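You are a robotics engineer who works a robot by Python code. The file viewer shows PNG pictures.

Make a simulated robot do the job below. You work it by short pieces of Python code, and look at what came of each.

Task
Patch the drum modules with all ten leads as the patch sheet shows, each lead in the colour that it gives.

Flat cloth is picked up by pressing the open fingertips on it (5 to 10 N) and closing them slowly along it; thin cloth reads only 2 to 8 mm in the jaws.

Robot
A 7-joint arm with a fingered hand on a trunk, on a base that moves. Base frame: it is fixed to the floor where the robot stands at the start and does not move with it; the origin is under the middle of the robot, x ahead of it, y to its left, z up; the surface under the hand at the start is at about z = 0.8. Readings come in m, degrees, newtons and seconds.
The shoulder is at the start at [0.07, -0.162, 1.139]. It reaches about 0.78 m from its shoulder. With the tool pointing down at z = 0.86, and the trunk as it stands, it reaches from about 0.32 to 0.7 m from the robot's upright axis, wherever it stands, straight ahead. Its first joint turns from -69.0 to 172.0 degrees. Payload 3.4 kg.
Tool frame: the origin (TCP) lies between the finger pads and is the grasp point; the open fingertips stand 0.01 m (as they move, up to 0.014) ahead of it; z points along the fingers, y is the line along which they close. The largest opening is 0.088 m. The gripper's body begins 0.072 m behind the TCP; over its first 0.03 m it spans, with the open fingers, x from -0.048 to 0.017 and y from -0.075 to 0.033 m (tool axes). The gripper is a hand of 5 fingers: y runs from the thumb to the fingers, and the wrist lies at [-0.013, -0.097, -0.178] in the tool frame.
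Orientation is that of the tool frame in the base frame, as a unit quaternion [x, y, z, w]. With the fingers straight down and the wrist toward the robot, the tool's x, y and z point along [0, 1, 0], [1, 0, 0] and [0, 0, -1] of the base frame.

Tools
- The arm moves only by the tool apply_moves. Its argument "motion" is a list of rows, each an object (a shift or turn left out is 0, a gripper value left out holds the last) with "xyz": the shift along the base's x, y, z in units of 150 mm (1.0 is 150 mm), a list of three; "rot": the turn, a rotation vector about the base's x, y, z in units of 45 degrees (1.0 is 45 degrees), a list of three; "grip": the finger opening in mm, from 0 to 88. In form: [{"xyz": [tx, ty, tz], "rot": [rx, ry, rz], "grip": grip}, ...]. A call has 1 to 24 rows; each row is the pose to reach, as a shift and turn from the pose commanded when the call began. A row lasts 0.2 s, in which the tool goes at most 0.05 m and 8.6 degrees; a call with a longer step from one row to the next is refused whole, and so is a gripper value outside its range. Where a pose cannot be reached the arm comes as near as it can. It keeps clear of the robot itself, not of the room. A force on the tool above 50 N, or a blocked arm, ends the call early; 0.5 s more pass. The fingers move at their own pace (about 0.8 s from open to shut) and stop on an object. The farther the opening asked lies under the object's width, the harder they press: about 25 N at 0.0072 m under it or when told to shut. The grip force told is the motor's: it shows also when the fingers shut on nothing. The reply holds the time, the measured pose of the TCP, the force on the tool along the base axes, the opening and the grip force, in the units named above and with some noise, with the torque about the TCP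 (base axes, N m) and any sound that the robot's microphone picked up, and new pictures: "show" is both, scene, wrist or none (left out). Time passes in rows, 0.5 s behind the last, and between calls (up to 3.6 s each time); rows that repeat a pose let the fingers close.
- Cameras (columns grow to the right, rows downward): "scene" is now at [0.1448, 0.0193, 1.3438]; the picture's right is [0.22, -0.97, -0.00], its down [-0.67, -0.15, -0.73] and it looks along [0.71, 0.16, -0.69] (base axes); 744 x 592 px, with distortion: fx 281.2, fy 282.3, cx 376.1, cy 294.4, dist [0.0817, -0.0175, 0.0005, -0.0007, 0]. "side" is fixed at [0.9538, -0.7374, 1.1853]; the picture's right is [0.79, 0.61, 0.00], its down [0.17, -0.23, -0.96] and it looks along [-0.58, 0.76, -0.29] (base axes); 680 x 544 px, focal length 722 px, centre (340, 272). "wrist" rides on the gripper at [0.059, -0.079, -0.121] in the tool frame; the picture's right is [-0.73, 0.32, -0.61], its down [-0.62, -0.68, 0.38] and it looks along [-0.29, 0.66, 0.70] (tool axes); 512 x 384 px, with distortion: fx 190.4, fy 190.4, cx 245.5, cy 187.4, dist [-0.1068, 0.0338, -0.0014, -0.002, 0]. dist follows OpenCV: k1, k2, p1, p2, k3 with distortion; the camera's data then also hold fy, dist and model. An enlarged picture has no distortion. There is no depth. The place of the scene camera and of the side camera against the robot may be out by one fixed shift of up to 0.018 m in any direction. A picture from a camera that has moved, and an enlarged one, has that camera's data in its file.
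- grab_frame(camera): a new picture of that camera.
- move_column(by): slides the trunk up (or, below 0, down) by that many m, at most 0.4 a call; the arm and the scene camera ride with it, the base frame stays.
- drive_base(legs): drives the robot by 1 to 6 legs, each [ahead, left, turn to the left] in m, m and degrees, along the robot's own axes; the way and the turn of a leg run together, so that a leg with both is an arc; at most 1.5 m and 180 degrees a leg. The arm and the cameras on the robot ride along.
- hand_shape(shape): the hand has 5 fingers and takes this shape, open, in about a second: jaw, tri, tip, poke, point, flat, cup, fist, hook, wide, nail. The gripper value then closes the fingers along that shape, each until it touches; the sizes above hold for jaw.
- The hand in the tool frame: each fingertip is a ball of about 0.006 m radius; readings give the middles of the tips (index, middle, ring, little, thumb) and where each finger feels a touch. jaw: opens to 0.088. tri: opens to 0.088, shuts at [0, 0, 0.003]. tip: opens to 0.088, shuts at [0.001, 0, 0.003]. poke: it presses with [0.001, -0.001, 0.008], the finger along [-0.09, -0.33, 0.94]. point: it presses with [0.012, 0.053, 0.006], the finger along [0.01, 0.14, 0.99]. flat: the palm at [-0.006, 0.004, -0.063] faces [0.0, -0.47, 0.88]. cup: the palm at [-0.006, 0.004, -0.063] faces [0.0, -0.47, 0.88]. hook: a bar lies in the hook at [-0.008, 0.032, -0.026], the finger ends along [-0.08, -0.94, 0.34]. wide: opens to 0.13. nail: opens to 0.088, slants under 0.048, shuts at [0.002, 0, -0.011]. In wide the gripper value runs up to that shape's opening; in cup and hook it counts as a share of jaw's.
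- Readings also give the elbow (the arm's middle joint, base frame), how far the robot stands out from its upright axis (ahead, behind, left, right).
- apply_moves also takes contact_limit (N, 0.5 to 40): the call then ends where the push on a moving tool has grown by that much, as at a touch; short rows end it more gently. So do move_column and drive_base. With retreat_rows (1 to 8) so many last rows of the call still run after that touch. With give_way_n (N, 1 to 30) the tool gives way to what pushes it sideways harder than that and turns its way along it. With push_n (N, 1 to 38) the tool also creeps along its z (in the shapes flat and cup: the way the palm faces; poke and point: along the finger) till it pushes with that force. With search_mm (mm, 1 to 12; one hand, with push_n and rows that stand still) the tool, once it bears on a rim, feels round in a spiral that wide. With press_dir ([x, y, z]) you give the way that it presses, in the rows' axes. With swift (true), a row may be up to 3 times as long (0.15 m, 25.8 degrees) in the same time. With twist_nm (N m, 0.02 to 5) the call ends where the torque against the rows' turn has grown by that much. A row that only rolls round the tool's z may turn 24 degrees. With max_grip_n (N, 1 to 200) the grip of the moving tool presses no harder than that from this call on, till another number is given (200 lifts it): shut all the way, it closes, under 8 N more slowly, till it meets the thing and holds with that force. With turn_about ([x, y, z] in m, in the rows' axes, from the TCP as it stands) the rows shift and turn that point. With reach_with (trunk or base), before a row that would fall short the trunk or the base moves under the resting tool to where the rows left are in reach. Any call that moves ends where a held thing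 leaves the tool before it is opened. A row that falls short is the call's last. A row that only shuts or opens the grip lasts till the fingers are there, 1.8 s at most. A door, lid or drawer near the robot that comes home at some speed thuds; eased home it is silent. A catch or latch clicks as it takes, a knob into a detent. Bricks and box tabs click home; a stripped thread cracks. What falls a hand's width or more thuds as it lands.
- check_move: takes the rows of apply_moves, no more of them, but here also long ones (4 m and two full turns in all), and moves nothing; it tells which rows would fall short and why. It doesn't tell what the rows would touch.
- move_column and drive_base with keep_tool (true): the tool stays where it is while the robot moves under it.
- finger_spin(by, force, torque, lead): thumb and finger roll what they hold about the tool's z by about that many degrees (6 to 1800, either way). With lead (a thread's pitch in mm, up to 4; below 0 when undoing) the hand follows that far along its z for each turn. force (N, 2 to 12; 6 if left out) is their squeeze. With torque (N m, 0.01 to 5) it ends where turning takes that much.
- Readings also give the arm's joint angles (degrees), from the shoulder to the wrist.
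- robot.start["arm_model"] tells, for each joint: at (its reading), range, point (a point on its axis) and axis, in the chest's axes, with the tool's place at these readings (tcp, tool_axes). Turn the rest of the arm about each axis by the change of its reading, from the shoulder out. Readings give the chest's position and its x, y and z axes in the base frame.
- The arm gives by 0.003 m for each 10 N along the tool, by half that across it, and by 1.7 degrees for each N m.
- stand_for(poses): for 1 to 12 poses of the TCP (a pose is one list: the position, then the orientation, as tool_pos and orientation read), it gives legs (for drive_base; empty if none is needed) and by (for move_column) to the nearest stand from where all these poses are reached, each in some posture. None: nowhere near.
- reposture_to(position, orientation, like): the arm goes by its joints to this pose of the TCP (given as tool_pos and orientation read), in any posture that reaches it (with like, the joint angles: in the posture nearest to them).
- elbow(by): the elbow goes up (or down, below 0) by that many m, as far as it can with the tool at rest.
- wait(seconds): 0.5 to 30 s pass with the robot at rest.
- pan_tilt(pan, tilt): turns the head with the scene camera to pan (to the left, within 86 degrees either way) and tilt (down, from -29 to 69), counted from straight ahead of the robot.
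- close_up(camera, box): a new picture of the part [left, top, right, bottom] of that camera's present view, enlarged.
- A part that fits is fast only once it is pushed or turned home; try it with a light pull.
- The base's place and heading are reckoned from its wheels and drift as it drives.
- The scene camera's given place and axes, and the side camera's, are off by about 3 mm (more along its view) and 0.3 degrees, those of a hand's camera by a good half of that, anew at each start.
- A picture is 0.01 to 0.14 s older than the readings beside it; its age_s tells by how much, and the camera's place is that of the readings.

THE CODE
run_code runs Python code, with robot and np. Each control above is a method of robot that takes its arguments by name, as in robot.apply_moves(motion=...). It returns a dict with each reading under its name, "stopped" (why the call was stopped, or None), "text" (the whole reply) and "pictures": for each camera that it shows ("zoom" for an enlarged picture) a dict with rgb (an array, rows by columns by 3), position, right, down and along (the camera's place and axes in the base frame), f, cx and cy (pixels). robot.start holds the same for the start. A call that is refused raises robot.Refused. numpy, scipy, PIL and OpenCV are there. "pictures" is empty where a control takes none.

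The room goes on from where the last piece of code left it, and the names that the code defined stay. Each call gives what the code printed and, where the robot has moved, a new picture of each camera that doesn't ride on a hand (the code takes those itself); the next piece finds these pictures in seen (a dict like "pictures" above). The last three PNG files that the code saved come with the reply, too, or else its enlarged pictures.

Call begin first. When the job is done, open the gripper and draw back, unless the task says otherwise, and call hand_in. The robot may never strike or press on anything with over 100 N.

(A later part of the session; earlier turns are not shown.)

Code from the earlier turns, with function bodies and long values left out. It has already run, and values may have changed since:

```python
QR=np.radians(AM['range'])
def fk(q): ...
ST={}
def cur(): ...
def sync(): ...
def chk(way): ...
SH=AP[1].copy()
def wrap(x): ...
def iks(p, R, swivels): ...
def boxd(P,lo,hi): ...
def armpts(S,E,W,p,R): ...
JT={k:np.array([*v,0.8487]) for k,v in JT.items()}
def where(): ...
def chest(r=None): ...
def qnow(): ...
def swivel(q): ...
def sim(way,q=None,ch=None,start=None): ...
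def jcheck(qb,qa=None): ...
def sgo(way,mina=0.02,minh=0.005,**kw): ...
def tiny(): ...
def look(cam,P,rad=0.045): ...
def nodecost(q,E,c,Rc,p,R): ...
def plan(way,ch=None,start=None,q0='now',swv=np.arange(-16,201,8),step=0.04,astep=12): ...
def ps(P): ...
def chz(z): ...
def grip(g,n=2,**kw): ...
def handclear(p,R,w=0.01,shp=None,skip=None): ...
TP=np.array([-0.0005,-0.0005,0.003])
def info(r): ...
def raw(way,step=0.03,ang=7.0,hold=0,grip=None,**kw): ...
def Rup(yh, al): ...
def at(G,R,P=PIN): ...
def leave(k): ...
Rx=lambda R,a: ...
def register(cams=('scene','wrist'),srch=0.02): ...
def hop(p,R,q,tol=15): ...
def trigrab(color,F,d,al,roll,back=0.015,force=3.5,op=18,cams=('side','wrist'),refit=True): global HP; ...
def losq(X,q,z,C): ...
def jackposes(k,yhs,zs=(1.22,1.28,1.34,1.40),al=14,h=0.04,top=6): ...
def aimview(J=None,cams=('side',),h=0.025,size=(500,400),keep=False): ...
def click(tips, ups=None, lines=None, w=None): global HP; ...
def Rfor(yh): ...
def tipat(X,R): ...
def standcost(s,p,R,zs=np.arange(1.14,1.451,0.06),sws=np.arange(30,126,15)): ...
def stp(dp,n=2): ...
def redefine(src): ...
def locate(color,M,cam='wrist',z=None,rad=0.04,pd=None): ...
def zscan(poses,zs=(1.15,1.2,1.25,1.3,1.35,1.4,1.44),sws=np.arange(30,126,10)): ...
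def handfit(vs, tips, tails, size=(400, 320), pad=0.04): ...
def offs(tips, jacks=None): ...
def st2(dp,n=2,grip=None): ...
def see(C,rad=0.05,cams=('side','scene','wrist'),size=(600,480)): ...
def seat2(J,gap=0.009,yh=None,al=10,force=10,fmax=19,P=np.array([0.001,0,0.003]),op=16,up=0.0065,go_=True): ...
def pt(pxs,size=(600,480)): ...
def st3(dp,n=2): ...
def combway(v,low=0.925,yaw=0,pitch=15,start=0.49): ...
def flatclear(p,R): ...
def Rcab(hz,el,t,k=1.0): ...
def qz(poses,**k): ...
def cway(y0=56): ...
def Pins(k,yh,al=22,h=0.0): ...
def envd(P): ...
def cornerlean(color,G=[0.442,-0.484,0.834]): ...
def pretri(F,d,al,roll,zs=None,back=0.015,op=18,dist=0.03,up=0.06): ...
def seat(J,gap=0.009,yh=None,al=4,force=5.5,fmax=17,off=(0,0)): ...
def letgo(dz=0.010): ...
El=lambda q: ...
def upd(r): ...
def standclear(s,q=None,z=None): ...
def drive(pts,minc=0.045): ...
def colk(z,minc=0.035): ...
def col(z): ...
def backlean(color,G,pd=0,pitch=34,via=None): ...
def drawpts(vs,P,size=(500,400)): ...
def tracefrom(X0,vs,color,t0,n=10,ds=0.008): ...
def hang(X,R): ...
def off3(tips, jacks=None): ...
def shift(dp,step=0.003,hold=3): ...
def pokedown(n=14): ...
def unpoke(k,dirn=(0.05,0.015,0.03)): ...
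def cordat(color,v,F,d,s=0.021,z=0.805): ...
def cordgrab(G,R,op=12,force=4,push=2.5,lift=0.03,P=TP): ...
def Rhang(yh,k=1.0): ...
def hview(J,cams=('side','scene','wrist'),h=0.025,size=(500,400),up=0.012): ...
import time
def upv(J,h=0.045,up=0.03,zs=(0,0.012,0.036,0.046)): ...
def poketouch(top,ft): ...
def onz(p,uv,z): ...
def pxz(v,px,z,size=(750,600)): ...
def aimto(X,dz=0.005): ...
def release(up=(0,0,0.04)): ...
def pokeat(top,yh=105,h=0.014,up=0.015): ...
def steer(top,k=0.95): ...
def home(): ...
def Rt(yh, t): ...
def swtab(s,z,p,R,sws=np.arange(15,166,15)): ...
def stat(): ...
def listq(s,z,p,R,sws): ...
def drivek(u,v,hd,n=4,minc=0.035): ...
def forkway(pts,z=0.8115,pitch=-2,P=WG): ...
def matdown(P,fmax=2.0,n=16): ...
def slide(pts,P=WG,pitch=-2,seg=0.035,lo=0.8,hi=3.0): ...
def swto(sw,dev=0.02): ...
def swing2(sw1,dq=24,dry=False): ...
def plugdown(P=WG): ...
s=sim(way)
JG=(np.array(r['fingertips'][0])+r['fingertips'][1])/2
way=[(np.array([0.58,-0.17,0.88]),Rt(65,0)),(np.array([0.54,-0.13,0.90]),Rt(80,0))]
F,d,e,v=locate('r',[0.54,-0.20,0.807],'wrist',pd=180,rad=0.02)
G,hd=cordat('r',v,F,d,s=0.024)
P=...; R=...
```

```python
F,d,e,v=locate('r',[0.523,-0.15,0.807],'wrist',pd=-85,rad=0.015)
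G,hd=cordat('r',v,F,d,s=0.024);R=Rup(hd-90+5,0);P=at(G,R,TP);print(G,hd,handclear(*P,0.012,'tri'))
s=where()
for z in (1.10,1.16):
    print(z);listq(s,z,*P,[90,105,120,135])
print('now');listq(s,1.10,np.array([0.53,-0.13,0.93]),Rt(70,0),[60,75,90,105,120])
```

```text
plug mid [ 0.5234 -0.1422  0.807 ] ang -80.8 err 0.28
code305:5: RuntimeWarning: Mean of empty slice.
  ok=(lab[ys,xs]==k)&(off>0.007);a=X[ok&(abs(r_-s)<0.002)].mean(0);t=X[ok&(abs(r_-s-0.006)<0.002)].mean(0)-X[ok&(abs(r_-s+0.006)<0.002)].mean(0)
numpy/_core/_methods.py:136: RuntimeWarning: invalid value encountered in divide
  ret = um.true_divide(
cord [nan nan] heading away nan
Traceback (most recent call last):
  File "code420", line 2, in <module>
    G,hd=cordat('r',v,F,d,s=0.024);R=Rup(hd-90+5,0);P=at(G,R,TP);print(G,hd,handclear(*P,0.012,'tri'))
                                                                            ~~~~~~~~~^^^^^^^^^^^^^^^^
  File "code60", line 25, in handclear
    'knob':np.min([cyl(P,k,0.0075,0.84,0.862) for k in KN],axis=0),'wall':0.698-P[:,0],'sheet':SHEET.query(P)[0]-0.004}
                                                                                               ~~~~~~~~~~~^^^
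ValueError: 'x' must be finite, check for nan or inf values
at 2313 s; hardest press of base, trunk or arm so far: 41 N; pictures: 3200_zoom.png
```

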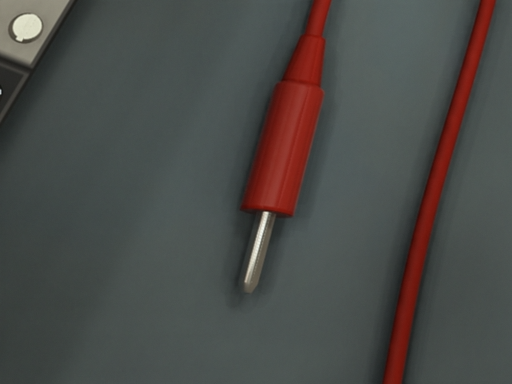

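```python
def cordpt(color,M,pd,cam='wrist',s=0.024,rad=0.02):
    F,d,e,v=locate(color,[M[0],M[1],0.807],cam,pd=pd,rad=rad);v=look(cam,F-0.045*d,0.055);G,hd=cordat(color,v,F,d,s=s);return F,d,G,hd,v
F,d,G,hd,v=cordpt('r',[0.523,-0.143],-81);R=Rup(hd-90+5,0);P=at(G,R,TP);print(G,hd,handclear(*P,0.012,'tri'))
s=where()
for z in (1.10,1.16):
    print(z);listq(s,z,*P,[90,105,120,135])
print('now');listq(s,1.10,np.array([0.53,-0.13,0.93]),Rt(70,0),[60,75,90,105,120]);tiny()
```

```text
plug mid [ 0.5234 -0.1422  0.807 ] ang -80.7 err 0.28
cord [ 0.5178 -0.0967] heading away 94
[ 0.5178 -0.0967  0.805 ] 93.8140748342889 [(-4.0, 'mat', [0, -12, 3]), (1.2, 'case', [3, -26, -41]), (25.2, 'knob', [-12, -30, -100])]
1.1
  sw 105 [79, 51, -99, 37, 62, -78, 101] arm 0.101 self 0.171 marg 3
  sw 105 [79, 51, -99, 37, -118, 78, -79] arm 0.101 self 0.171 marg 3
  sw 120 [85, 50, -118, 37, 76, -73, 103] arm 0.103 self 0.171 marg 8
  sw 120 [85, 50, -118, 37, -104, 73, -77] arm 0.103 self 0.171 marg 8
  sw 135 [90, 47, -136, 37, 89, -68, 103] arm 0.105 self 0.169 marg 10
  sw 135 [90, 47, -136, 37, -91, 68, -77] arm 0.105 self 0.169 marg 10
1.16
now
  sw 60 [30, 71, -6, 80, 46, -81, 35] arm 0.088 self 0.194 marg 0
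  sw 60 [30, 71, -6, 80, -134, 81, -145] arm 0.088 self 0.194 marg 0
  sw 75 [40, 79, -28, 80, 56, -73, 42] arm 0.074 self 0.200 marg 8
  sw 75 [40, 79, -28, 80, -124, 73, -138] arm 0.074 self 0.200 marg 8
  sw 90 [96, 84, -96, 80, 64, -64, 47] arm 0.069 self 0.202 marg 17
  sw 90 [96, 84, -96, 80, -116, 64, -133] arm 0.069 self 0.202 marg 17
  sw 105 [-35, 102, 24, 80, 73, -54, 52] arm 0.074 self 0.199 marg 27
  sw 105 [-35, 102, 24, 80, -107, 54, -128] arm 0.074 self 0.199 marg 27
  sw 120 [-27, 110, 4, 80, 82, -44, 55] arm 0.089 self 0.192 marg 36
  sw 120 [-27, 110, 4, 80, -98, 44, -125] arm 0.089 self 0.192 marg 36
at 2313 s; hardest press of base, trunk or arm so far: 41 N; pictures: t.png
```

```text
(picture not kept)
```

```python
F,d,G,hd,v=cordpt('r',[0.5446,-0.2],-167);R=Rup(12,0);print(G,hd)
col(1.22);stat()
c,Rc=chest()
for zz in (0.92,0.98):
  p1,R1=at([0.55,-0.19,zz],Rup(30,0),TP)
  for sw,q,E in iks(Rc.T@(p1-c),Rc.T@R1,[75,90,105,120]):
    if q[5]<0: print(zz,sw,np.degrees(q).round(),np.round(nodecost(q,E,c,Rc,p1,R1)[1:],3),jcheck(q))
tiny()
```

```text
plug mid [ 0.5446 -0.2     0.807 ] ang -167.1 err 0.30
cord [ 0.561  -0.1716] heading away 100
[ 0.561  -0.1716  0.805 ] 100.19698001707036
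z 1.217 sw 145 clear [0.117 0.114] [-36, 121, -11, 75, 113, -21, 30] [ 0.54  -0.126  1.016]
0.92 105 [ 73.  81. -94.  86.  50. -74. 103.] [0.075 0.105 0.2   7.456] (array([ 0.031, -0.009]), array([ 0.54 , -0.258,  0.897]), array([ 0.653, -0.128,  1.019]), np.float64(0.047))
0.92 120 [-65. 104.  33.  86.  58. -65. 110.] [0.087 0.105 0.197 1.216] (array([0.087, 0.105]), array([ 0.514, -0.19 ,  0.919]), array([ 0.55 , -0.128,  1.016]), np.float64(0.08))
0.98 105 [ 120.   82. -136.   90.   56.  -78.  100.] [0.069 0.105 0.201 3.487] (array([ 0.012, -0.023]), array([ 0.54 , -0.276,  0.905]), array([ 0.664, -0.128,  1.028]), np.float64(0.036))
0.98 105 [-60.  98.  44.  90.  56. -78. 100.] [0.069 0.105 0.201 3.487] (array([0.069, 0.105]), array([ 0.499, -0.189,  0.954]), array([ 0.55 , -0.128,  1.016]), np.float64(0.103))
0.98 120 [-39. 107.  12.  90.  64. -68. 106.] [ 0.084  0.105  0.196 13.354] (array([0.084, 0.105]), array([ 0.527, -0.19 ,  0.972]), array([ 0.55 , -0.128,  1.016]), np.float64(0.129))
at 2315 s; hardest press of base, trunk or arm so far: 41 N; pictures: scene, side, t.png
```

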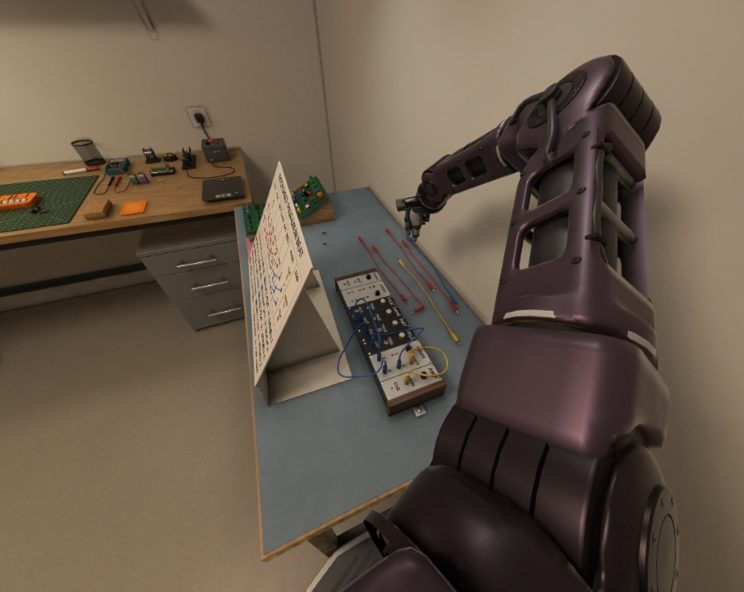

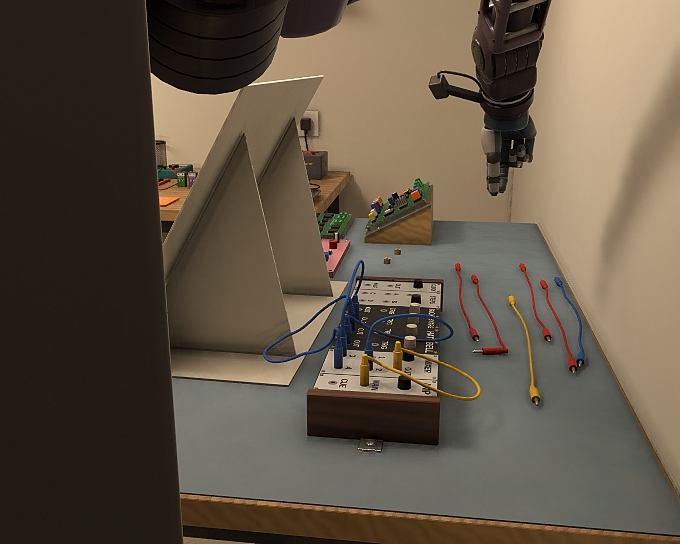

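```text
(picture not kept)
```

```python
def qclear(q,c,Rc):
    p,R,pts,ax=fk(q);p=c+Rc@p;R=Rc@R
    P,r=armpts(c+Rc@SH,c+Rc@pts[3],c+Rc@pts[5],p,R);P=np.r_[P,[p+R@[0,0,0.003],p+R@[-0.035,0.01,-0.04]]];r=np.r_[r,0.02,0.015]
    d=envd(P)-r;zone=boxd(P,[0.28,-0.45,0.8],[0.54,-0.02,0.925])-r+0.03
    L=(P-c)@Rc;sc=min((boxd(L,[-0.07,-0.1,-0.16],[0.11,0.1,0.1])-r)[5:].min(),(boxd(L,[0.0,-0.07,0.1],[0.17,0.07,0.28])-r)[5:].min())
    return min(d.min(),zone.min(),sc+0.02)
def jplan(qb,need=0.045,tries=500,seed=0):
    c,Rc=chest();qa=qnow();rs=np.random.RandomState(seed);need=min(need,qclear(qa,c,Rc)-0.003,qclear(qb,c,Rc)-0.003)
    def ev(V,best):
        Q=[qa]+list(V)+[qb];cost=0.01*sum(np.linalg.norm(b-a) for a,b in zip(Q[:-1],Q[1:]));worst=0
        for a,b in zip(Q[:-1],Q[1:]):
            for t in np.linspace(0,1,int(np.degrees(abs(b-a)).max()/8)+2)[1:]:
                worst=max(worst,need-qclear(a+(b-a)*t,c,Rc))
                if cost+5*worst>best: return 9,worst
        return cost+5*worst,worst
    b,w=ev([],9)
    if w<=0: return [qb]
    V=np.array([qa+(qb-qa)*t for t in (0.33,0.66)]);b,w=ev(V,9)
    for i in range(tries):
        V2=np.clip(V+rs.normal(size=V.shape)*np.radians(rs.choice([4,10,20]))*(rs.rand(2,1)<0.7),QR[:,0]+0.1,QR[:,1]-0.1);b2,w2=ev(V2,b)
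        if b2<b: V,b,w=V2,b2,w2
        if w<=0 and i>80: break
    assert w<=0.002,('no joint path',w);return list(V)+[qb]
def jgo(p,R,q):
    path=jplan(q);print([np.degrees(x).round().astype(int).tolist() for x in path]);c,Rc=chest()
    for qb in path:
        qa=qnow();n=int(np.ceil(np.degrees(abs(qb-qa)).max()/35))
        for i in range(1,n+1):
            qq=qa+(qb-qa)*i/n;pp,RR,_,_=fk(qq);last=qb is path[-1] and i==n
            hop(*((p,R) if last else (c+Rc@pp,Rc@RR)),qq,tol=30)
    stat()
def qat(p,R,sw,like):
    c,Rc=chest();return min(iks(Rc.T@(p-c),Rc.T@R,[sw]),key=lambda t:abs(t[1]-np.radians(like)).sum())[1]
p1,R1=at([0.555,-0.18,0.875],Rup(30,0),TP);q1=qat(p1,R1,105,[70,70,-95,70,55,-70,100]);print(np.degrees(q1).round())
t0=time.time();path=jplan(q1);print(time.time()-t0,[np.degrees(x).round().astype(int).tolist() for x in path])
```

```text
[ 55.  76. -79.  78.  47. -69. 102.]
0.28191137313842773 [[-4, 108, -16, 83, 97, -45, 71], [21, 92, -46, 75, 89, -47, 77], [55, 76, -79, 78, 47, -69, 102]]
at 2315 s; hardest press of base, trunk or arm so far: 41 N; pictures: none, as the robot has not moved
```

```python
jgo(p1,R1,q1)
way=[at(G+[0,0,0.04],R,TP),at(G,R,TP)];print(sim(way),chk(way)[:80])
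```

```text
[[-4, 108, -16, 83, 97, -45, 71], [21, 92, -46, 75, 89, -47, 77], [55, 76, -79, 78, 47, -69, 102]]
z 1.221 sw 105 clear [0.088 0.097] [54, 76, -78, 78, 46, -69, 103] [ 0.555 -0.18   0.879]
{'q': array([ 51.,  61., -78.,  53.,  49., -68., 111.]), 'arm': 0.085, 'hand': 0.041, 'marg': 7, 'err': 0.0, 'jump': 7, 'sw': 105} every row is in reach
fingertips at the last pose, as now bent (base frame): [[0
at 2322 s; hardest press of base, trunk or arm so far: 41 N; pictures: scene, side
```

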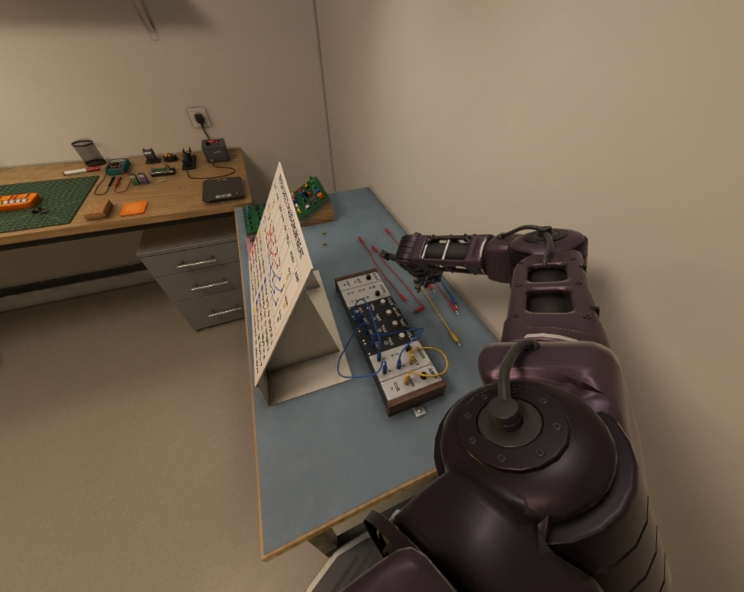

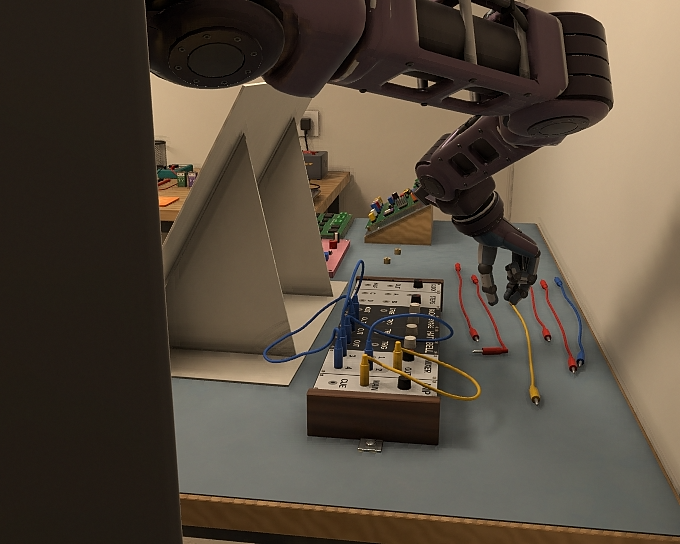

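```python
s=where();print(' '*22,'  '.join('%5d'%x for x in np.arange(30,166,15)))
for X,yh in [((0.57,-0.3,0.86),10),((0.57,-0.42,0.86),0),((0.55,-0.48,0.85),-25),((0.51,-0.5,0.83),-45),((0.51,-0.5,0.83),-60)]:
    for z in (1.3,1.38,1.44): print(X[:2],'%4d'%yh,z,swtab(s,z,*at(X,Rup(yh,0),TP),sws=np.arange(30,166,15)))
```

```text
30     45     60     75     90    105    120    135    150    165
(0.57, -0.3)   10 1.3   --     --     --     --     --    66/ 3  72/10  89/18   --     --  
(0.57, -0.3)   10 1.38 155/ 7 157/ 5 145/ 5 122/ 6 108/ 9 102/13 105/18 117/24 137/16   --  
(0.57, -0.3)   10 1.44 163/21 165/19 166/19 162/19 152/21 147/24 149/27 156/32 169/26 175/10
(0.57, -0.42)    0 1.3   --     --     --     --     --     --    35/ 0  47/ 7   --     --  
(0.57, -0.42)    0 1.38 154/ 0   --     --     --     --    65/ 2  61/ 7  69/13  89/20 119/ 0
(0.57, -0.42)    0 1.44 161/11 163/ 8 160/ 7 131/ 6 109/ 8  95/10  91/14  98/17 113/23 137/16
(0.55, -0.48)  -25 1.3   --     --     --     --     --     --     --    49/ 4   --     --  
(0.55, -0.48)  -25 1.38   --     --     --     --     --     --    64/ 1  73/ 9  93/18 123/ 3
(0.55, -0.48)  -25 1.44   --     --     --     --     --    99/ 2  96/ 8 102/15 118/23 143/18
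(0.51, -0.5)  -45 1.3   --     --     --     --     --     --     --    70/ 8  98/ 1   --  
(0.51, -0.5)  -45 1.38   --     --     --     --     --     --    85/ 3  97/13 120/23 149/ 2
(0.51, -0.5)  -45 1.44   --     --     --     --     --   121/ 2 120/10 129/18 147/27 150/14
(0.51, -0.5)  -60 1.3   --     --     --     --     --     --     --    67/11  94/ 1   --  
(0.51, -0.5)  -60 1.38   --     --     --     --     --     --    85/ 5  95/16 116/26 146/ 3
(0.51, -0.5)  -60 1.44   --     --     --     --     --   123/ 3 122/11 130/20 146/28 150/16
at 2322 s; hardest press of base, trunk or arm so far: 41 N; pictures: none, as the robot has not moved
```

```python
def rehearse(steps,q=None,z=None,start=None,sw=np.arange(60,166,5)):
    q=qnow() if q is None else q;z=chest()[0][2] if z is None else z;pose=start or cur()
    for st in steps:
        if isinstance(st,float):
            s0=swivel(q)
            for zz in np.linspace(z,st,8)[1:]:
                c,Rc=chz(zz);S=iks(Rc.T@(pose[0]-c),Rc.T@pose[1],[s0-5,s0,s0+5])
                if not S: print('trunk',zz,'out of reach');return
                q=min(S,key=lambda t:abs(t[1]-q).sum())[1]
            z=st;print('trunk',z,np.degrees(q).round(),'sw %.0f'%swivel(q))
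        else:
            s=sim(st,q=q,ch=chz(z),start=pose);P=plan(st,ch=chz(z),start=pose,q0=q,swv=sw);print('  sim',s,'\n  plan',ps(P))
            q=np.radians(s['q']) if s['err']<0.001 and s['marg']>=6 and s['jump']<30 else P['qs'][-1];pose=st[-1]
pg=at(G,R,TP);qg=np.radians([51,61,-78,53,49,-68,111])
W1=[at([0.562,-0.19,0.85],Rup(15,0),TP),at([0.565,-0.23,0.865],Rup(20,0),TP)]
W2=[at([0.567,-0.31,0.875],Rup(18,0),TP)]
W3=[at([0.57,-0.42,0.87],Rup(5,0),TP),at([0.555,-0.485,0.86],Rup(-25,0),TP),at([0.51,-0.505,0.85],Rup(-55,0),TP)]
rehearse([W1,1.34,W2,1.44,W3],qg,1.22,pg)
```

```text
sim {'q': array([ 50.,  81., -79.,  87.,  47., -74., 117.]), 'arm': 0.072, 'hand': 0.059, 'marg': 7, 'err': 0.0, 'jump': 10, 'sw': 110} 
  plan {'ok': True, 'cost': 2.1, 'arm': 0.075, 'hand': 0.059, 'self': 0.185, 'marg': 10, 'jump': 14, 'q0': array([ 57.,  67., -88.,  63.,  52., -69., 114.]), 'q1': array([  71.,   81., -104.,   87.,   50.,  -71.,  120.])}
trunk 1.34 [ 31.  65. -67.  65.  39. -62. 118.] sw 109
  sim {'q': array([ 21.,  76., -69.,  88.,  35., -66., 136.]), 'arm': 0.072, 'hand': 0.09, 'marg': 15, 'err': 0.0, 'jump': 9, 'sw': 122} 
  plan {'ok': True, 'cost': 0.7, 'arm': 0.074, 'hand': 0.09, 'self': 0.186, 'marg': 17, 'jump': 9, 'q0': array([ 30.,  69., -71.,  74.,  38., -63., 125.]), 'q1': array([ 29.,  77., -80.,  88.,  37., -64., 138.])}
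trunk 1.44 [ 20.  59. -72.  62.  31. -54. 135.] sw 122
  sim {'q': array([-14.,  45., -23.,  77.,  42., -81., 172.]), 'arm': 0.088, 'hand': 0.055, 'marg': 0, 'err': 0.0405, 'jump': 11, 'sw': 91} 
  plan {'ok': True, 'cost': 93.4, 'arm': 0.105, 'hand': 0.072, 'self': 0.092, 'marg': 8, 'jump': 130, 'q0': array([ -1.,  55., -40.,  69.,  20., -63., 130.]), 'q1': array([  30.,   59., -104.,   76., -102.,   57.,   16.])}
at 2322 s; hardest press of base, trunk or arm so far: 41 N; pictures: none, as the robot has not moved
```

```python
def flipw(q): return np.r_[q[:4],wrap(q[4]+np.pi),-q[5],wrap(q[6]+np.pi)]
rehearse([W1,1.34,W2,1.44,W3],flipw(qg),1.22,pg)
q2=qat(p1,R1,110,np.degrees(flipw(qnow())));print(np.degrees(q2).round());path=jplan(q2);print([np.degrees(x).round().astype(int).tolist() for x in path])
```

```text
sim {'q': array([  50.,   81.,  -79.,   87., -133.,   74.,  -63.]), 'arm': 0.072, 'hand': 0.059, 'marg': 7, 'err': 0.0, 'jump': 10, 'sw': 110} 
  plan {'ok': True, 'cost': 2.1, 'arm': 0.075, 'hand': 0.059, 'self': 0.185, 'marg': 10, 'jump': 14, 'q0': array([  57.,   67.,  -88.,   63., -128.,   69.,  -66.]), 'q1': array([  71.,   81., -104.,   87., -130.,   71.,  -60.])}
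trunk 1.34 [  31.   65.  -67.   65. -141.   62.  -62.] sw 109
  sim {'q': array([  21.,   76.,  -69.,   88., -145.,   66.,  -44.]), 'arm': 0.071, 'hand': 0.09, 'marg': 15, 'err': 0.0, 'jump': 9, 'sw': 122} 
  plan {'ok': True, 'cost': 0.7, 'arm': 0.074, 'hand': 0.09, 'self': 0.186, 'marg': 17, 'jump': 9, 'q0': array([  30.,   69.,  -71.,   74., -142.,   63.,  -55.]), 'q1': array([  29.,   77.,  -80.,   88., -143.,   64.,  -42.])}
trunk 1.44 [  20.   59.  -72.   62. -149.   54.  -45.] sw 122
  sim {'q': array([   3.,   57.,  -60.,   76., -118.,   72.,   10.]), 'arm': 0.089, 'hand': 0.072, 'marg': 9, 'err': 0.0, 'jump': 7, 'sw': 120} 
  plan {'ok': True, 'cost': 1.7, 'arm': 0.105, 'hand': 0.072, 'self': 0.169, 'marg': 16, 'jump': 12, 'q0': array([  20.,   62.,  -80.,   69., -148.,   56.,  -34.]), 'q1': array([  30.,   59., -104.,   76., -102.,   57.,   16.])}
[  66.   76.  -94.   78. -131.   66.  -75.]
[[69, 82, -85, 79, 2, -50, 66], [52, 96, -75, 86, -91, 62, -26], [66, 76, -94, 78, -131, 66, -75]]
at 2322 s; hardest press of base, trunk or arm so far: 41 N; pictures: none, as the robot has not moved
```

```python
jgo(p1,R1,q2)
sgo([at(G+[0,0,0.04],R,TP)],step=0.012,ang=4,hold=2,grip=12);stat()
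F,d,G,hd,v=cordpt('r',[0.5446,-0.2],-167);drawpts([v],[G,F],(750,600))
```

```text
[[69, 82, -85, 79, 2, -50, 66], [52, 96, -75, 86, -91, 62, -26], [66, 76, -94, 78, -131, 66, -75]]
z 1.223 sw 107 clear [0.09  0.097] [59, 76, -85, 77, -133, 67, -76] [ 0.554 -0.179  0.878]
t=2335 tcp [ 0.5633 -0.1701  0.8488] F [ 0.1 -0.6  0.3] w 0.0114 g 0.1 elb [ 0.516 -0.431  1.15 ] q [61, 66, -90, 61, -126, 71, -68] 
z 1.221 sw 108 clear [0.126 0.075] [61, 66, -90, 61, -126, 71, -68] [ 0.563 -0.17   0.849]
plug mid [ 0.5449 -0.202   0.807 ] ang -166.9 err 0.25
cord [nan nan] heading away nan
Traceback (most recent call last):
  File "code428", line 3, in <module>
    F,d,G,hd,v=cordpt('r',[0.5446,-0.2],-167);drawpts([v],[G,F],(750,600))
                                              ~~~~~~~^^^^^^^^^^^^^^^^^^^^^
  File "code284", line 18, in drawpts
    for uv in pproj(v,np.atleast_2d(P))*k: cv2.circle(im,tuple(int(t) for t in uv),2,(0,255,0),-1)
                                                         ~~~~~^^^^^^^^^^^^^^^^^^^^
  File "code284", line 18, in <genexpr>
    for uv in pproj(v,np.atleast_2d(P))*k: cv2.circle(im,tuple(int(t) for t in uv),2,(0,255,0),-1)
                                                               ~~~^^^
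ValueError: cannot convert float NaN to integer
at 2335 s; hardest press of base, trunk or arm so far: 41 N; pictures: scene, side, 3229_zoom.png, 3231_zoom.png
```

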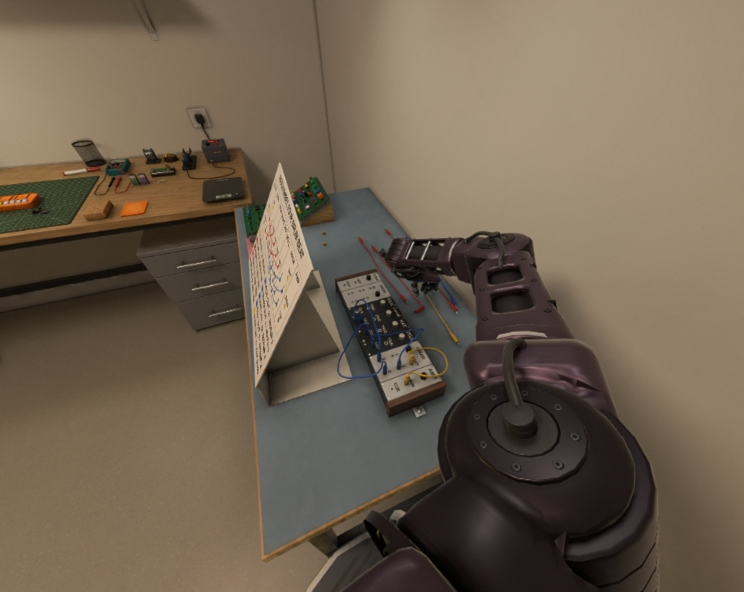

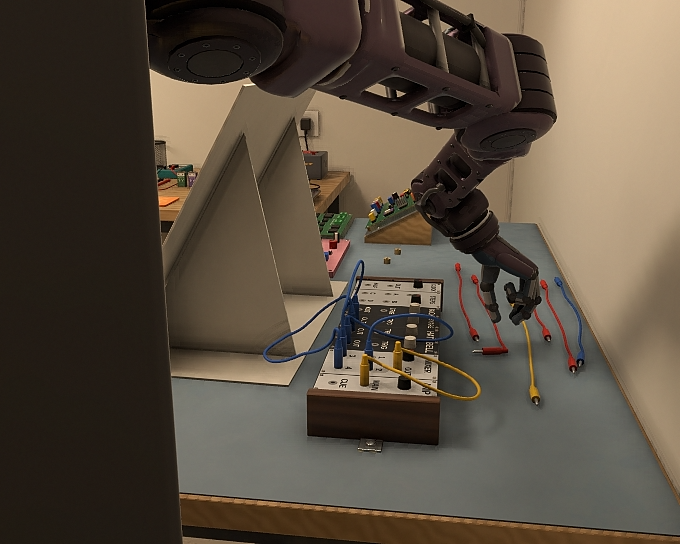

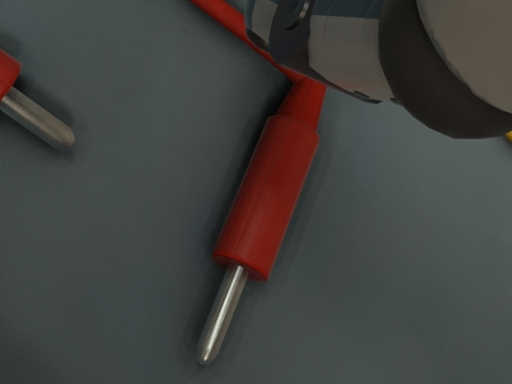

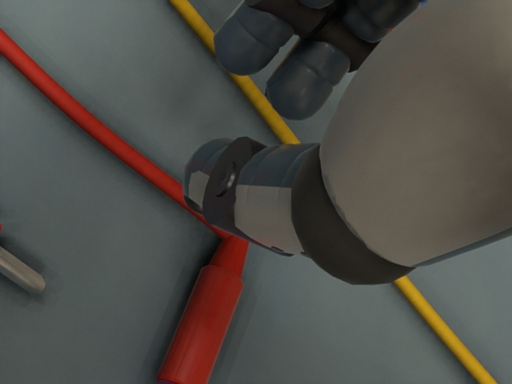

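```python
G=np.array([0.5613,-0.1736,0.805]);cordgrab(G,R,force=6,push=3,lift=0.025)
p,R_=cur();see(p+[0,-0.01,-0.015],0.05,cams=('side','wrist'),size=(750,600))
```

```text
touch [ 0.5629 -0.1744  0.811 ] True
w 0.0000 g 6.5 F [ 0.4 -1.1  2.8] tips [[7.2, -3.5, 2.1], [-5.2, 1.5, 5.2], [0.8, -4.3, 3.7]] touch [None, [-8.9, 2.5, 10.5], None]  
w 0.0000 g 6.2 F [ 0.  -0.1 -0.1] tips [[6.6, -1.8, 1.5], [-5.2, 1.5, 5.2], [-0.2, -3.1, 2.9]] touch [None, None, None]
at 2341 s; hardest press of base, trunk or arm so far: 41 N; pictures: scene, side, a.png
```

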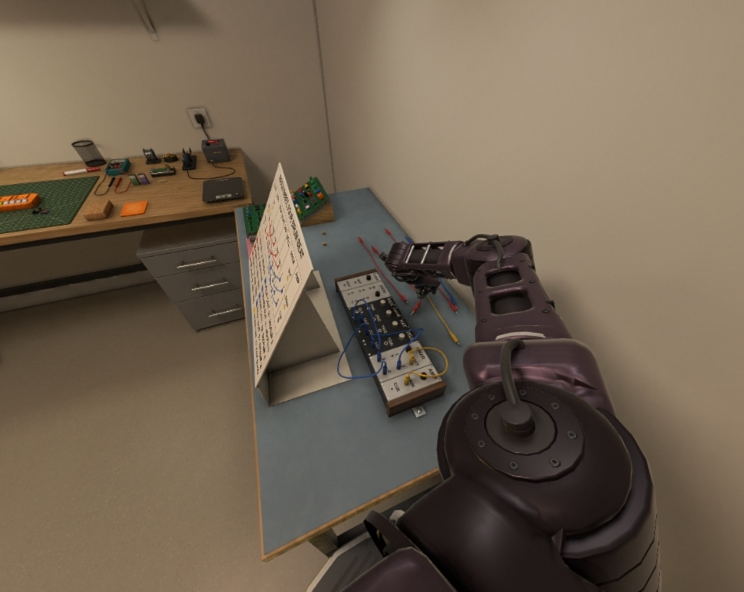

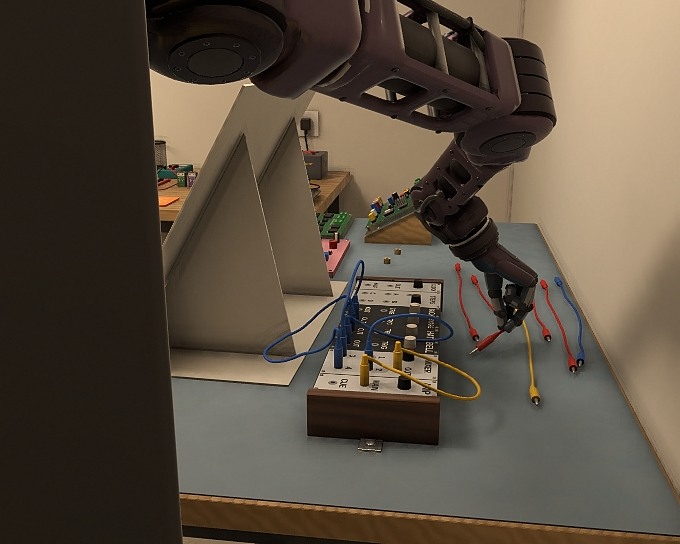

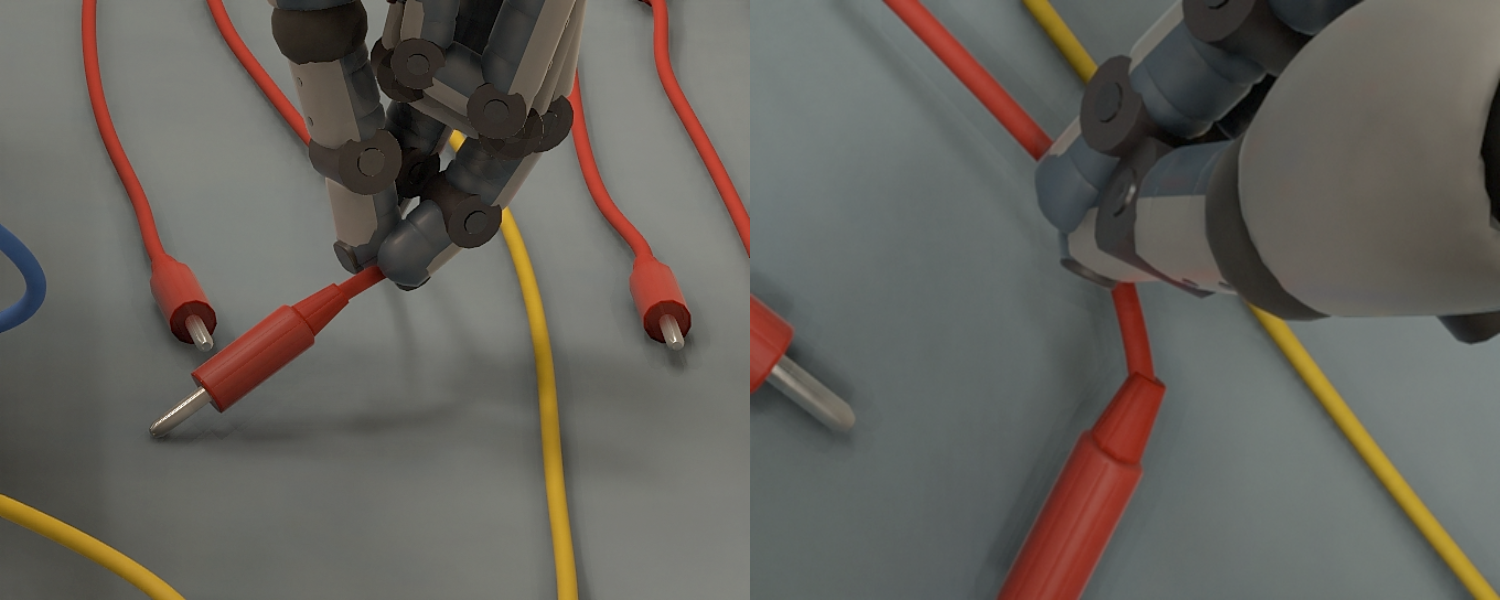

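```python
W1=[at([0.564,-0.19,0.86],Rup(15,0),TP),at([0.568,-0.23,0.872],Rup(20,0),TP)]
W2=[at([0.572,-0.31,0.875],Rup(18,0),TP)]
W3=[at([0.575,-0.42,0.872],Rup(5,0),TP),at([0.56,-0.48,0.87],Rup(-22,0),TP),at([0.52,-0.50,0.868],Rup(-50,0),TP)]
sgo(W1,step=0.012,ang=4,quiet=True);colk(1.34);stat();sgo(W2,step=0.012,ang=4,quiet=True);colk(1.44);stat()
print(sim(W3));sgo(W3,step=0.012,ang=3,hold=1);stat()
see([0.55,-0.38,0.83],0.2,cams=('side','wrist'),size=(750,600))
```

```text
z 1.338 sw 123 clear [0.115 0.089] [49, 67, -96, 67, -133, 57, -55] [ 0.568 -0.228  0.874]
z 1.441 sw 139 clear [0.134 0.086] [35, 59, -100, 60, -140, 48, -36] [ 0.572 -0.308  0.876]
{'q': array([  22.,   63.,  -90.,   81., -110.,   63.,   13.]), 'arm': 0.099, 'hand': 0.084, 'marg': 18, 'err': 0.0, 'jump': 7, 'sw': 137}
t=2358 tcp [ 0.521  -0.4992  0.8706] F [ 0.8  0.3 -0.4] w 0.0000 g 6.1 elb [ 0.535 -0.504  1.286] q [21, 63, -88, 81, -111, 64, 13] 
z 1.441 sw 136 clear [0.106 0.086] [21, 63, -88, 81, -111, 64, 13] [ 0.521 -0.499  0.871]
at 2359 s; hardest press of base, trunk or arm so far: 41 N; pictures: scene, side, a.png
```

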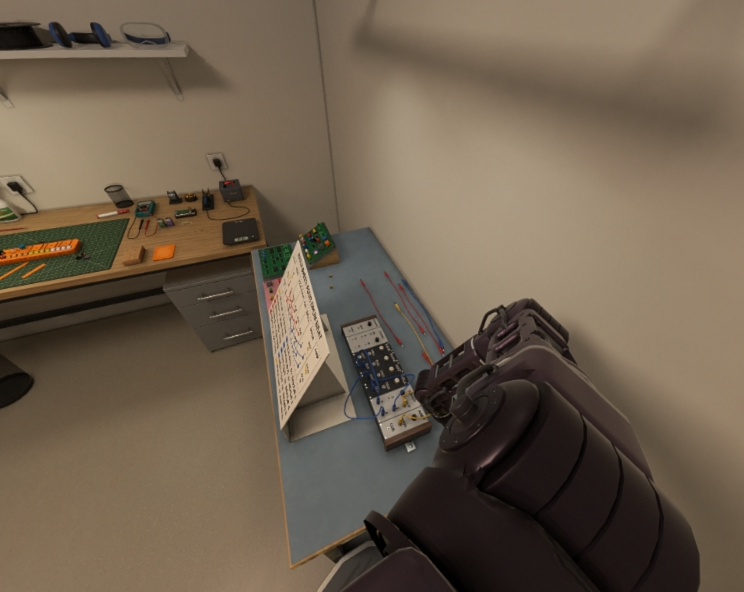

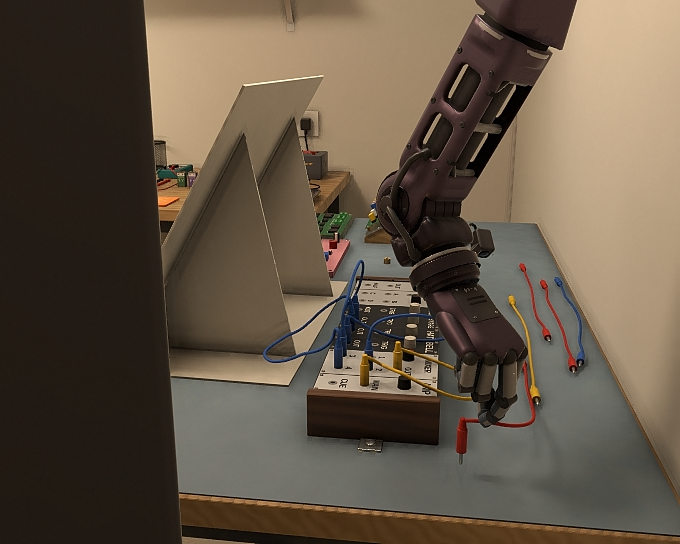

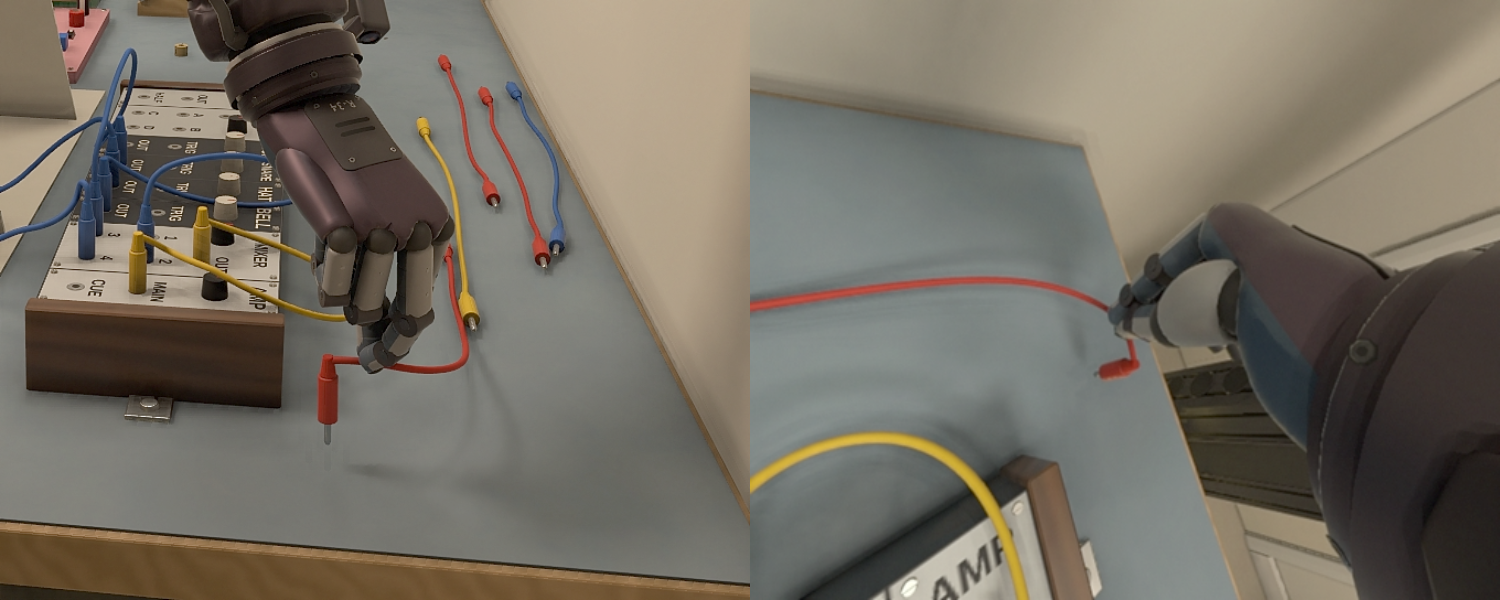

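```python
def laydown2(yh=-55,u0=0.49,v0=-0.508):
    R=Rup(yh,0);way=[at([u0,v0,0.862],R,TP),at([u0,v0,0.846],R,TP),at([u0+0.018,v0+0.003,0.834],R,TP),at([u0+0.032,v0+0.005,0.815],R,TP)]
    print([handclear(*w,0.012,'tri')[1] for w in way]);sgo(way,step=0.006,ang=3,hold=1,quiet=True,minh=0.0)
    for w in (6,12): grip(w,2)
    p,R=ST['cmd'];r=raw([(p+[0,0,0.05],R)],step=0.008,hold=1);info(r)
laydown2()
see([0.55,-0.38,0.81],0.2,cams=('side','wrist'),size=(750,600))
```

```text
[(49.6, 'case', [0, -15, -3]), (40.2, 'cheek', [0, -21, -14]), (35.7, 'cheek', [3, -26, -41]), (34.2, 'cheek', [3, -26, -41])]
w 0.0115 g 0.0 F [0.9 0.3 0.1] tips [[6.7, 12.4, 2.8], [-6.9, 11.3, 2.4], [-0.5, -11.6, 2.4]] touch [None, None, None]
at 2366 s; hardest press of base, trunk or arm so far: 41 N; pictures: scene, side, a.png
```

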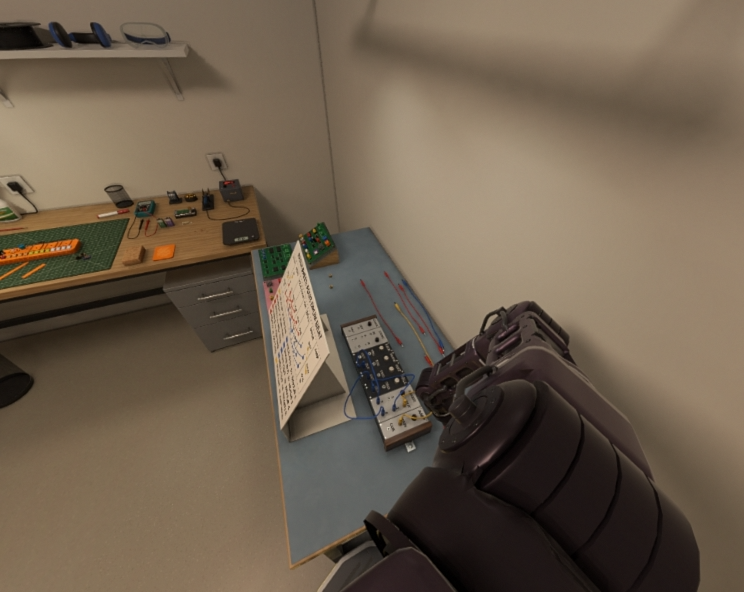

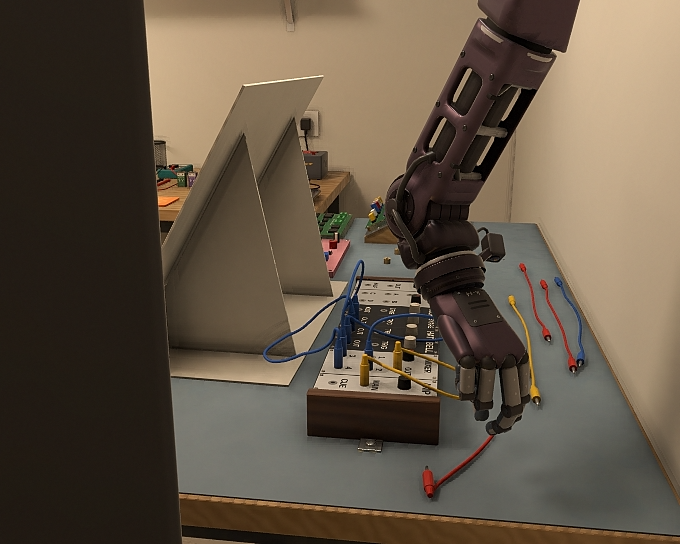

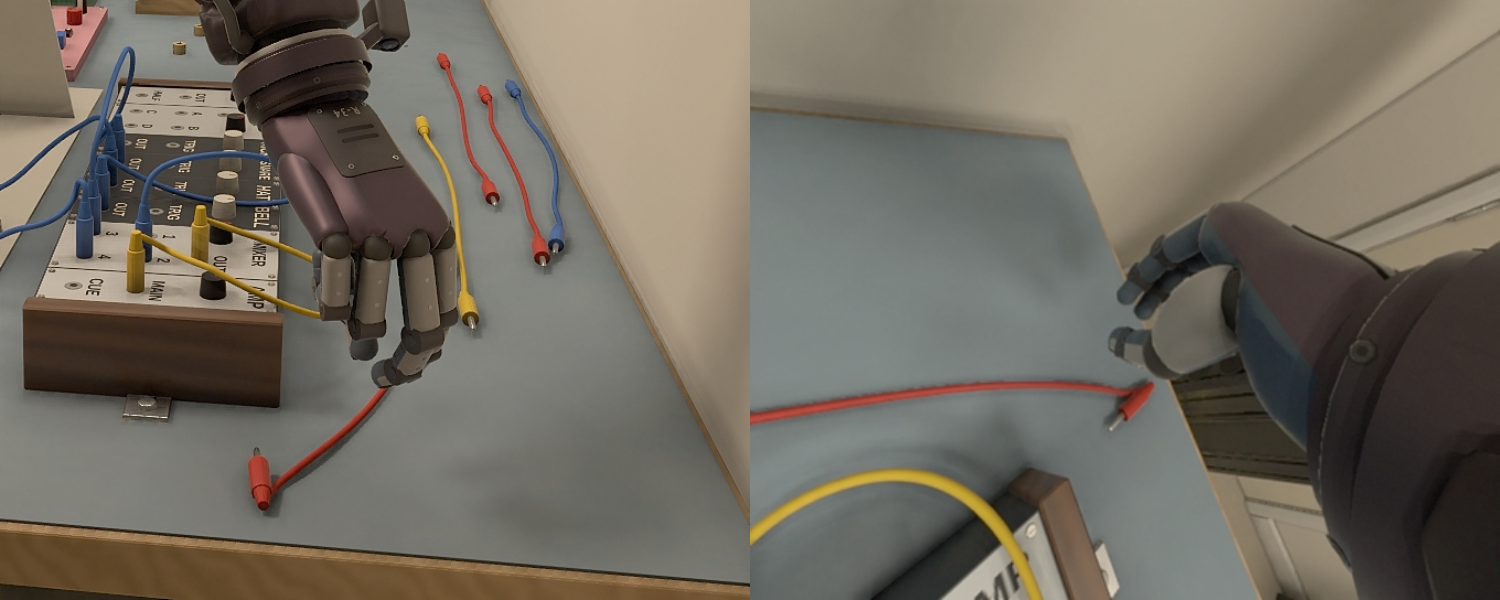

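```python
F,d,G,hd,v=cordpt('r',[0.475,-0.525],100,cam='side',s=0.036);print(F-0.034*d)
s=where();R=Rup(hd+90-8,0)
for z in (1.44,1.38): print(z);listq(s,z,*at(G,R,TP),[45,60,75,90,105,120])
print('jack');listq(s,1.40,*at(JT['B_T']+[0.01,0.02,0.06],Rup(110,0),TP),[60,75,90,105,120]);drawpts([v],[G,F],(750,600))
```

```text
plug mid [ 0.471  -0.5189  0.807 ] ang 96.0 err 0.28
cord [ 0.4864 -0.5073] heading away 57
[ 0.4733 -0.5408  0.807 ]
1.44
  sw 45 [-19, 9, 54, 59, 67, -64, -111] arm 0.111 self 0.047 marg 16
  sw 45 [-19, 9, 54, 59, -113, 64, 69] arm 0.111 self 0.047 marg 16
  sw 60 [-24, 13, 41, 59, 78, -57, -109] arm 0.108 self 0.054 marg 24
  sw 60 [-24, 13, 41, 59, -102, 57, 71] arm 0.108 self 0.054 marg 24
  sw 75 [-29, 19, 29, 59, 90, -49, -108] arm 0.104 self 0.063 marg 32
  sw 75 [-29, 19, 29, 59, -90, 49, 72] arm 0.104 self 0.063 marg 32
  sw 90 [-31, 25, 17, 59, 104, -41, -109] arm 0.101 self 0.077 marg 34
  sw 90 [-31, 25, 17, 59, -76, 41, 71] arm 0.101 self 0.077 marg 34
  sw 105 [-33, 32, 4, 59, 121, -33, -114] arm 0.098 self 0.092 marg 33
  sw 105 [-33, 32, 4, 59, -59, 33, 66] arm 0.098 self 0.092 marg 33
  sw 120 [-32, 39, -10, 59, 143, -27, -125] arm 0.096 self 0.109 marg 21
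  sw 120 [-32, 39, -10, 59, -37, 27, 55] arm 0.096 self 0.109 marg 33
1.38
  sw 45 [-25, 4, 56, 80, 64, -72, -98] arm 0.112 self 0.019 marg 8
  sw 45 [-25, 4, 56, 80, -116, 72, 82] arm 0.112 self 0.019 marg 8
  sw 60 [-32, 10, 45, 80, 73, -62, -94] arm 0.107 self 0.034 marg 18
  sw 60 [-32, 10, 45, 80, -107, 62, 86] arm 0.107 self 0.034 marg 18
  sw 75 [-38, 17, 34, 80, 82, -52, -91] arm 0.103 self 0.050 marg 28
  sw 75 [-38, 17, 34, 80, -98, 52, 89] arm 0.103 self 0.050 marg 28
  sw 90 [-42, 25, 23, 80, 93, -42, -91] arm 0.099 self 0.070 marg 23
  sw 90 [-42, 25, 23, 80, -87, 42, 89] arm 0.099 self 0.070 marg 23
  sw 105 [-46, 33, 13, 80, 106, -32, -94] arm 0.093 self 0.092 marg 20
  sw 105 [-46, 33, 13, 80, -74, 32, 86] arm 0.093 self 0.092 marg 20
  sw 120 [-47, 42, 2, 80, 125, -22, -103] arm 0.070 self 0.114 marg 19
  sw 120 [-47, 42, 2, 80, -55, 22, 77] arm 0.070 self 0.114 marg 19
jack
  sw 60 [-14, 38, 7, 89, 41, -42, -3] arm 0.131 self 0.132 marg 38
  sw 75 [-15, 48, -4, 89, 41, -35, 11] arm 0.103 self 0.153 marg 46
  sw 75 [-15, 48, -4, 89, -139, 35, -169] arm 0.103 self 0.153 marg 2
  sw 90 [-12, 57, -18, 89, 36, -28, 28] arm 0.085 self 0.171 marg 53
  sw 90 [-12, 57, -18, 89, -144, 28, -152] arm 0.085 self 0.171 marg 19
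  sw 105 [-2, 66, -38, 89, 25, -22, 51] arm 0.078 self 0.183 marg 55
  sw 105 [-2, 66, -38, 89, -155, 22, -129] arm 0.078 self 0.183 marg 8
  sw 120 [19, 72, -69, 89, 5, -19, 82] arm 0.082 self 0.190 marg 55
at 2366 s; hardest press of base, trunk or arm so far: 41 N; pictures: a.png
```

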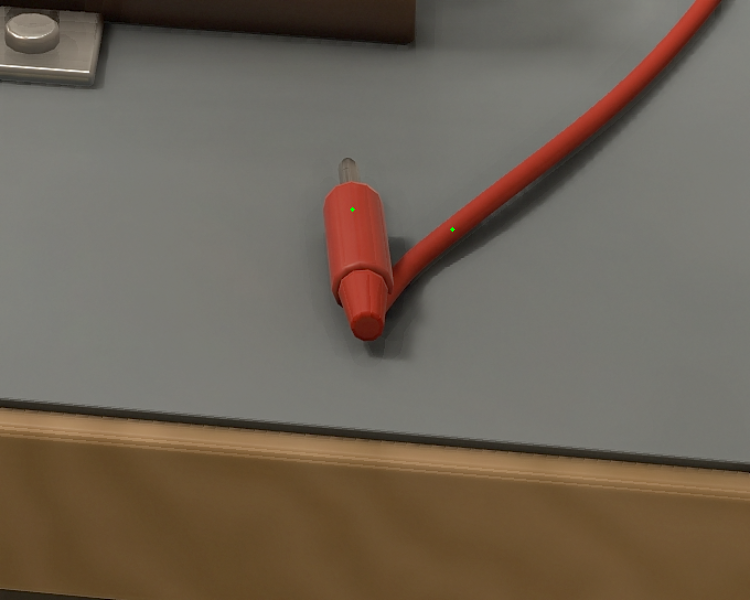

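```python
p,R0=ST['cmd'];sgo([(p+[0.01,0.01,0.06],R0)],step=0.015,quiet=True)
R=Rup(140,0);p1,R1=at([0.50,-0.495,0.90],R,TP);q1=qat(p1,R1,115,[-35,39,-5,70,-45,27,60]);jgo(p1,R1,q1)
F,d,G,hd,v=cordpt('r',[0.471,-0.519],96,s=0.03);see([0.485,-0.51,0.807],0.05,cams=('side','wrist'),size=(750,600));drawpts(ST['vs'],[G,F],(750,600))
```

```text
[[-5, 62, -56, 88, -96, 48, 40], [-28, 47, -20, 84, -79, 44, 64], [-52, 43, 10, 86, -65, 26, 88]]
z 1.442 sw 118 clear [0.053 0.1  ] [-52, 45, 8, 86, -60, 24, 85] [ 0.499 -0.495  0.903]
plug mid [ 0.4694 -0.5211  0.807 ] ang 95.9 err 0.34
cord [ 0.4812 -0.5146] heading away 57
at 2373 s; hardest press of base, trunk or arm so far: 41 N; pictures: scene, side, a.png
```

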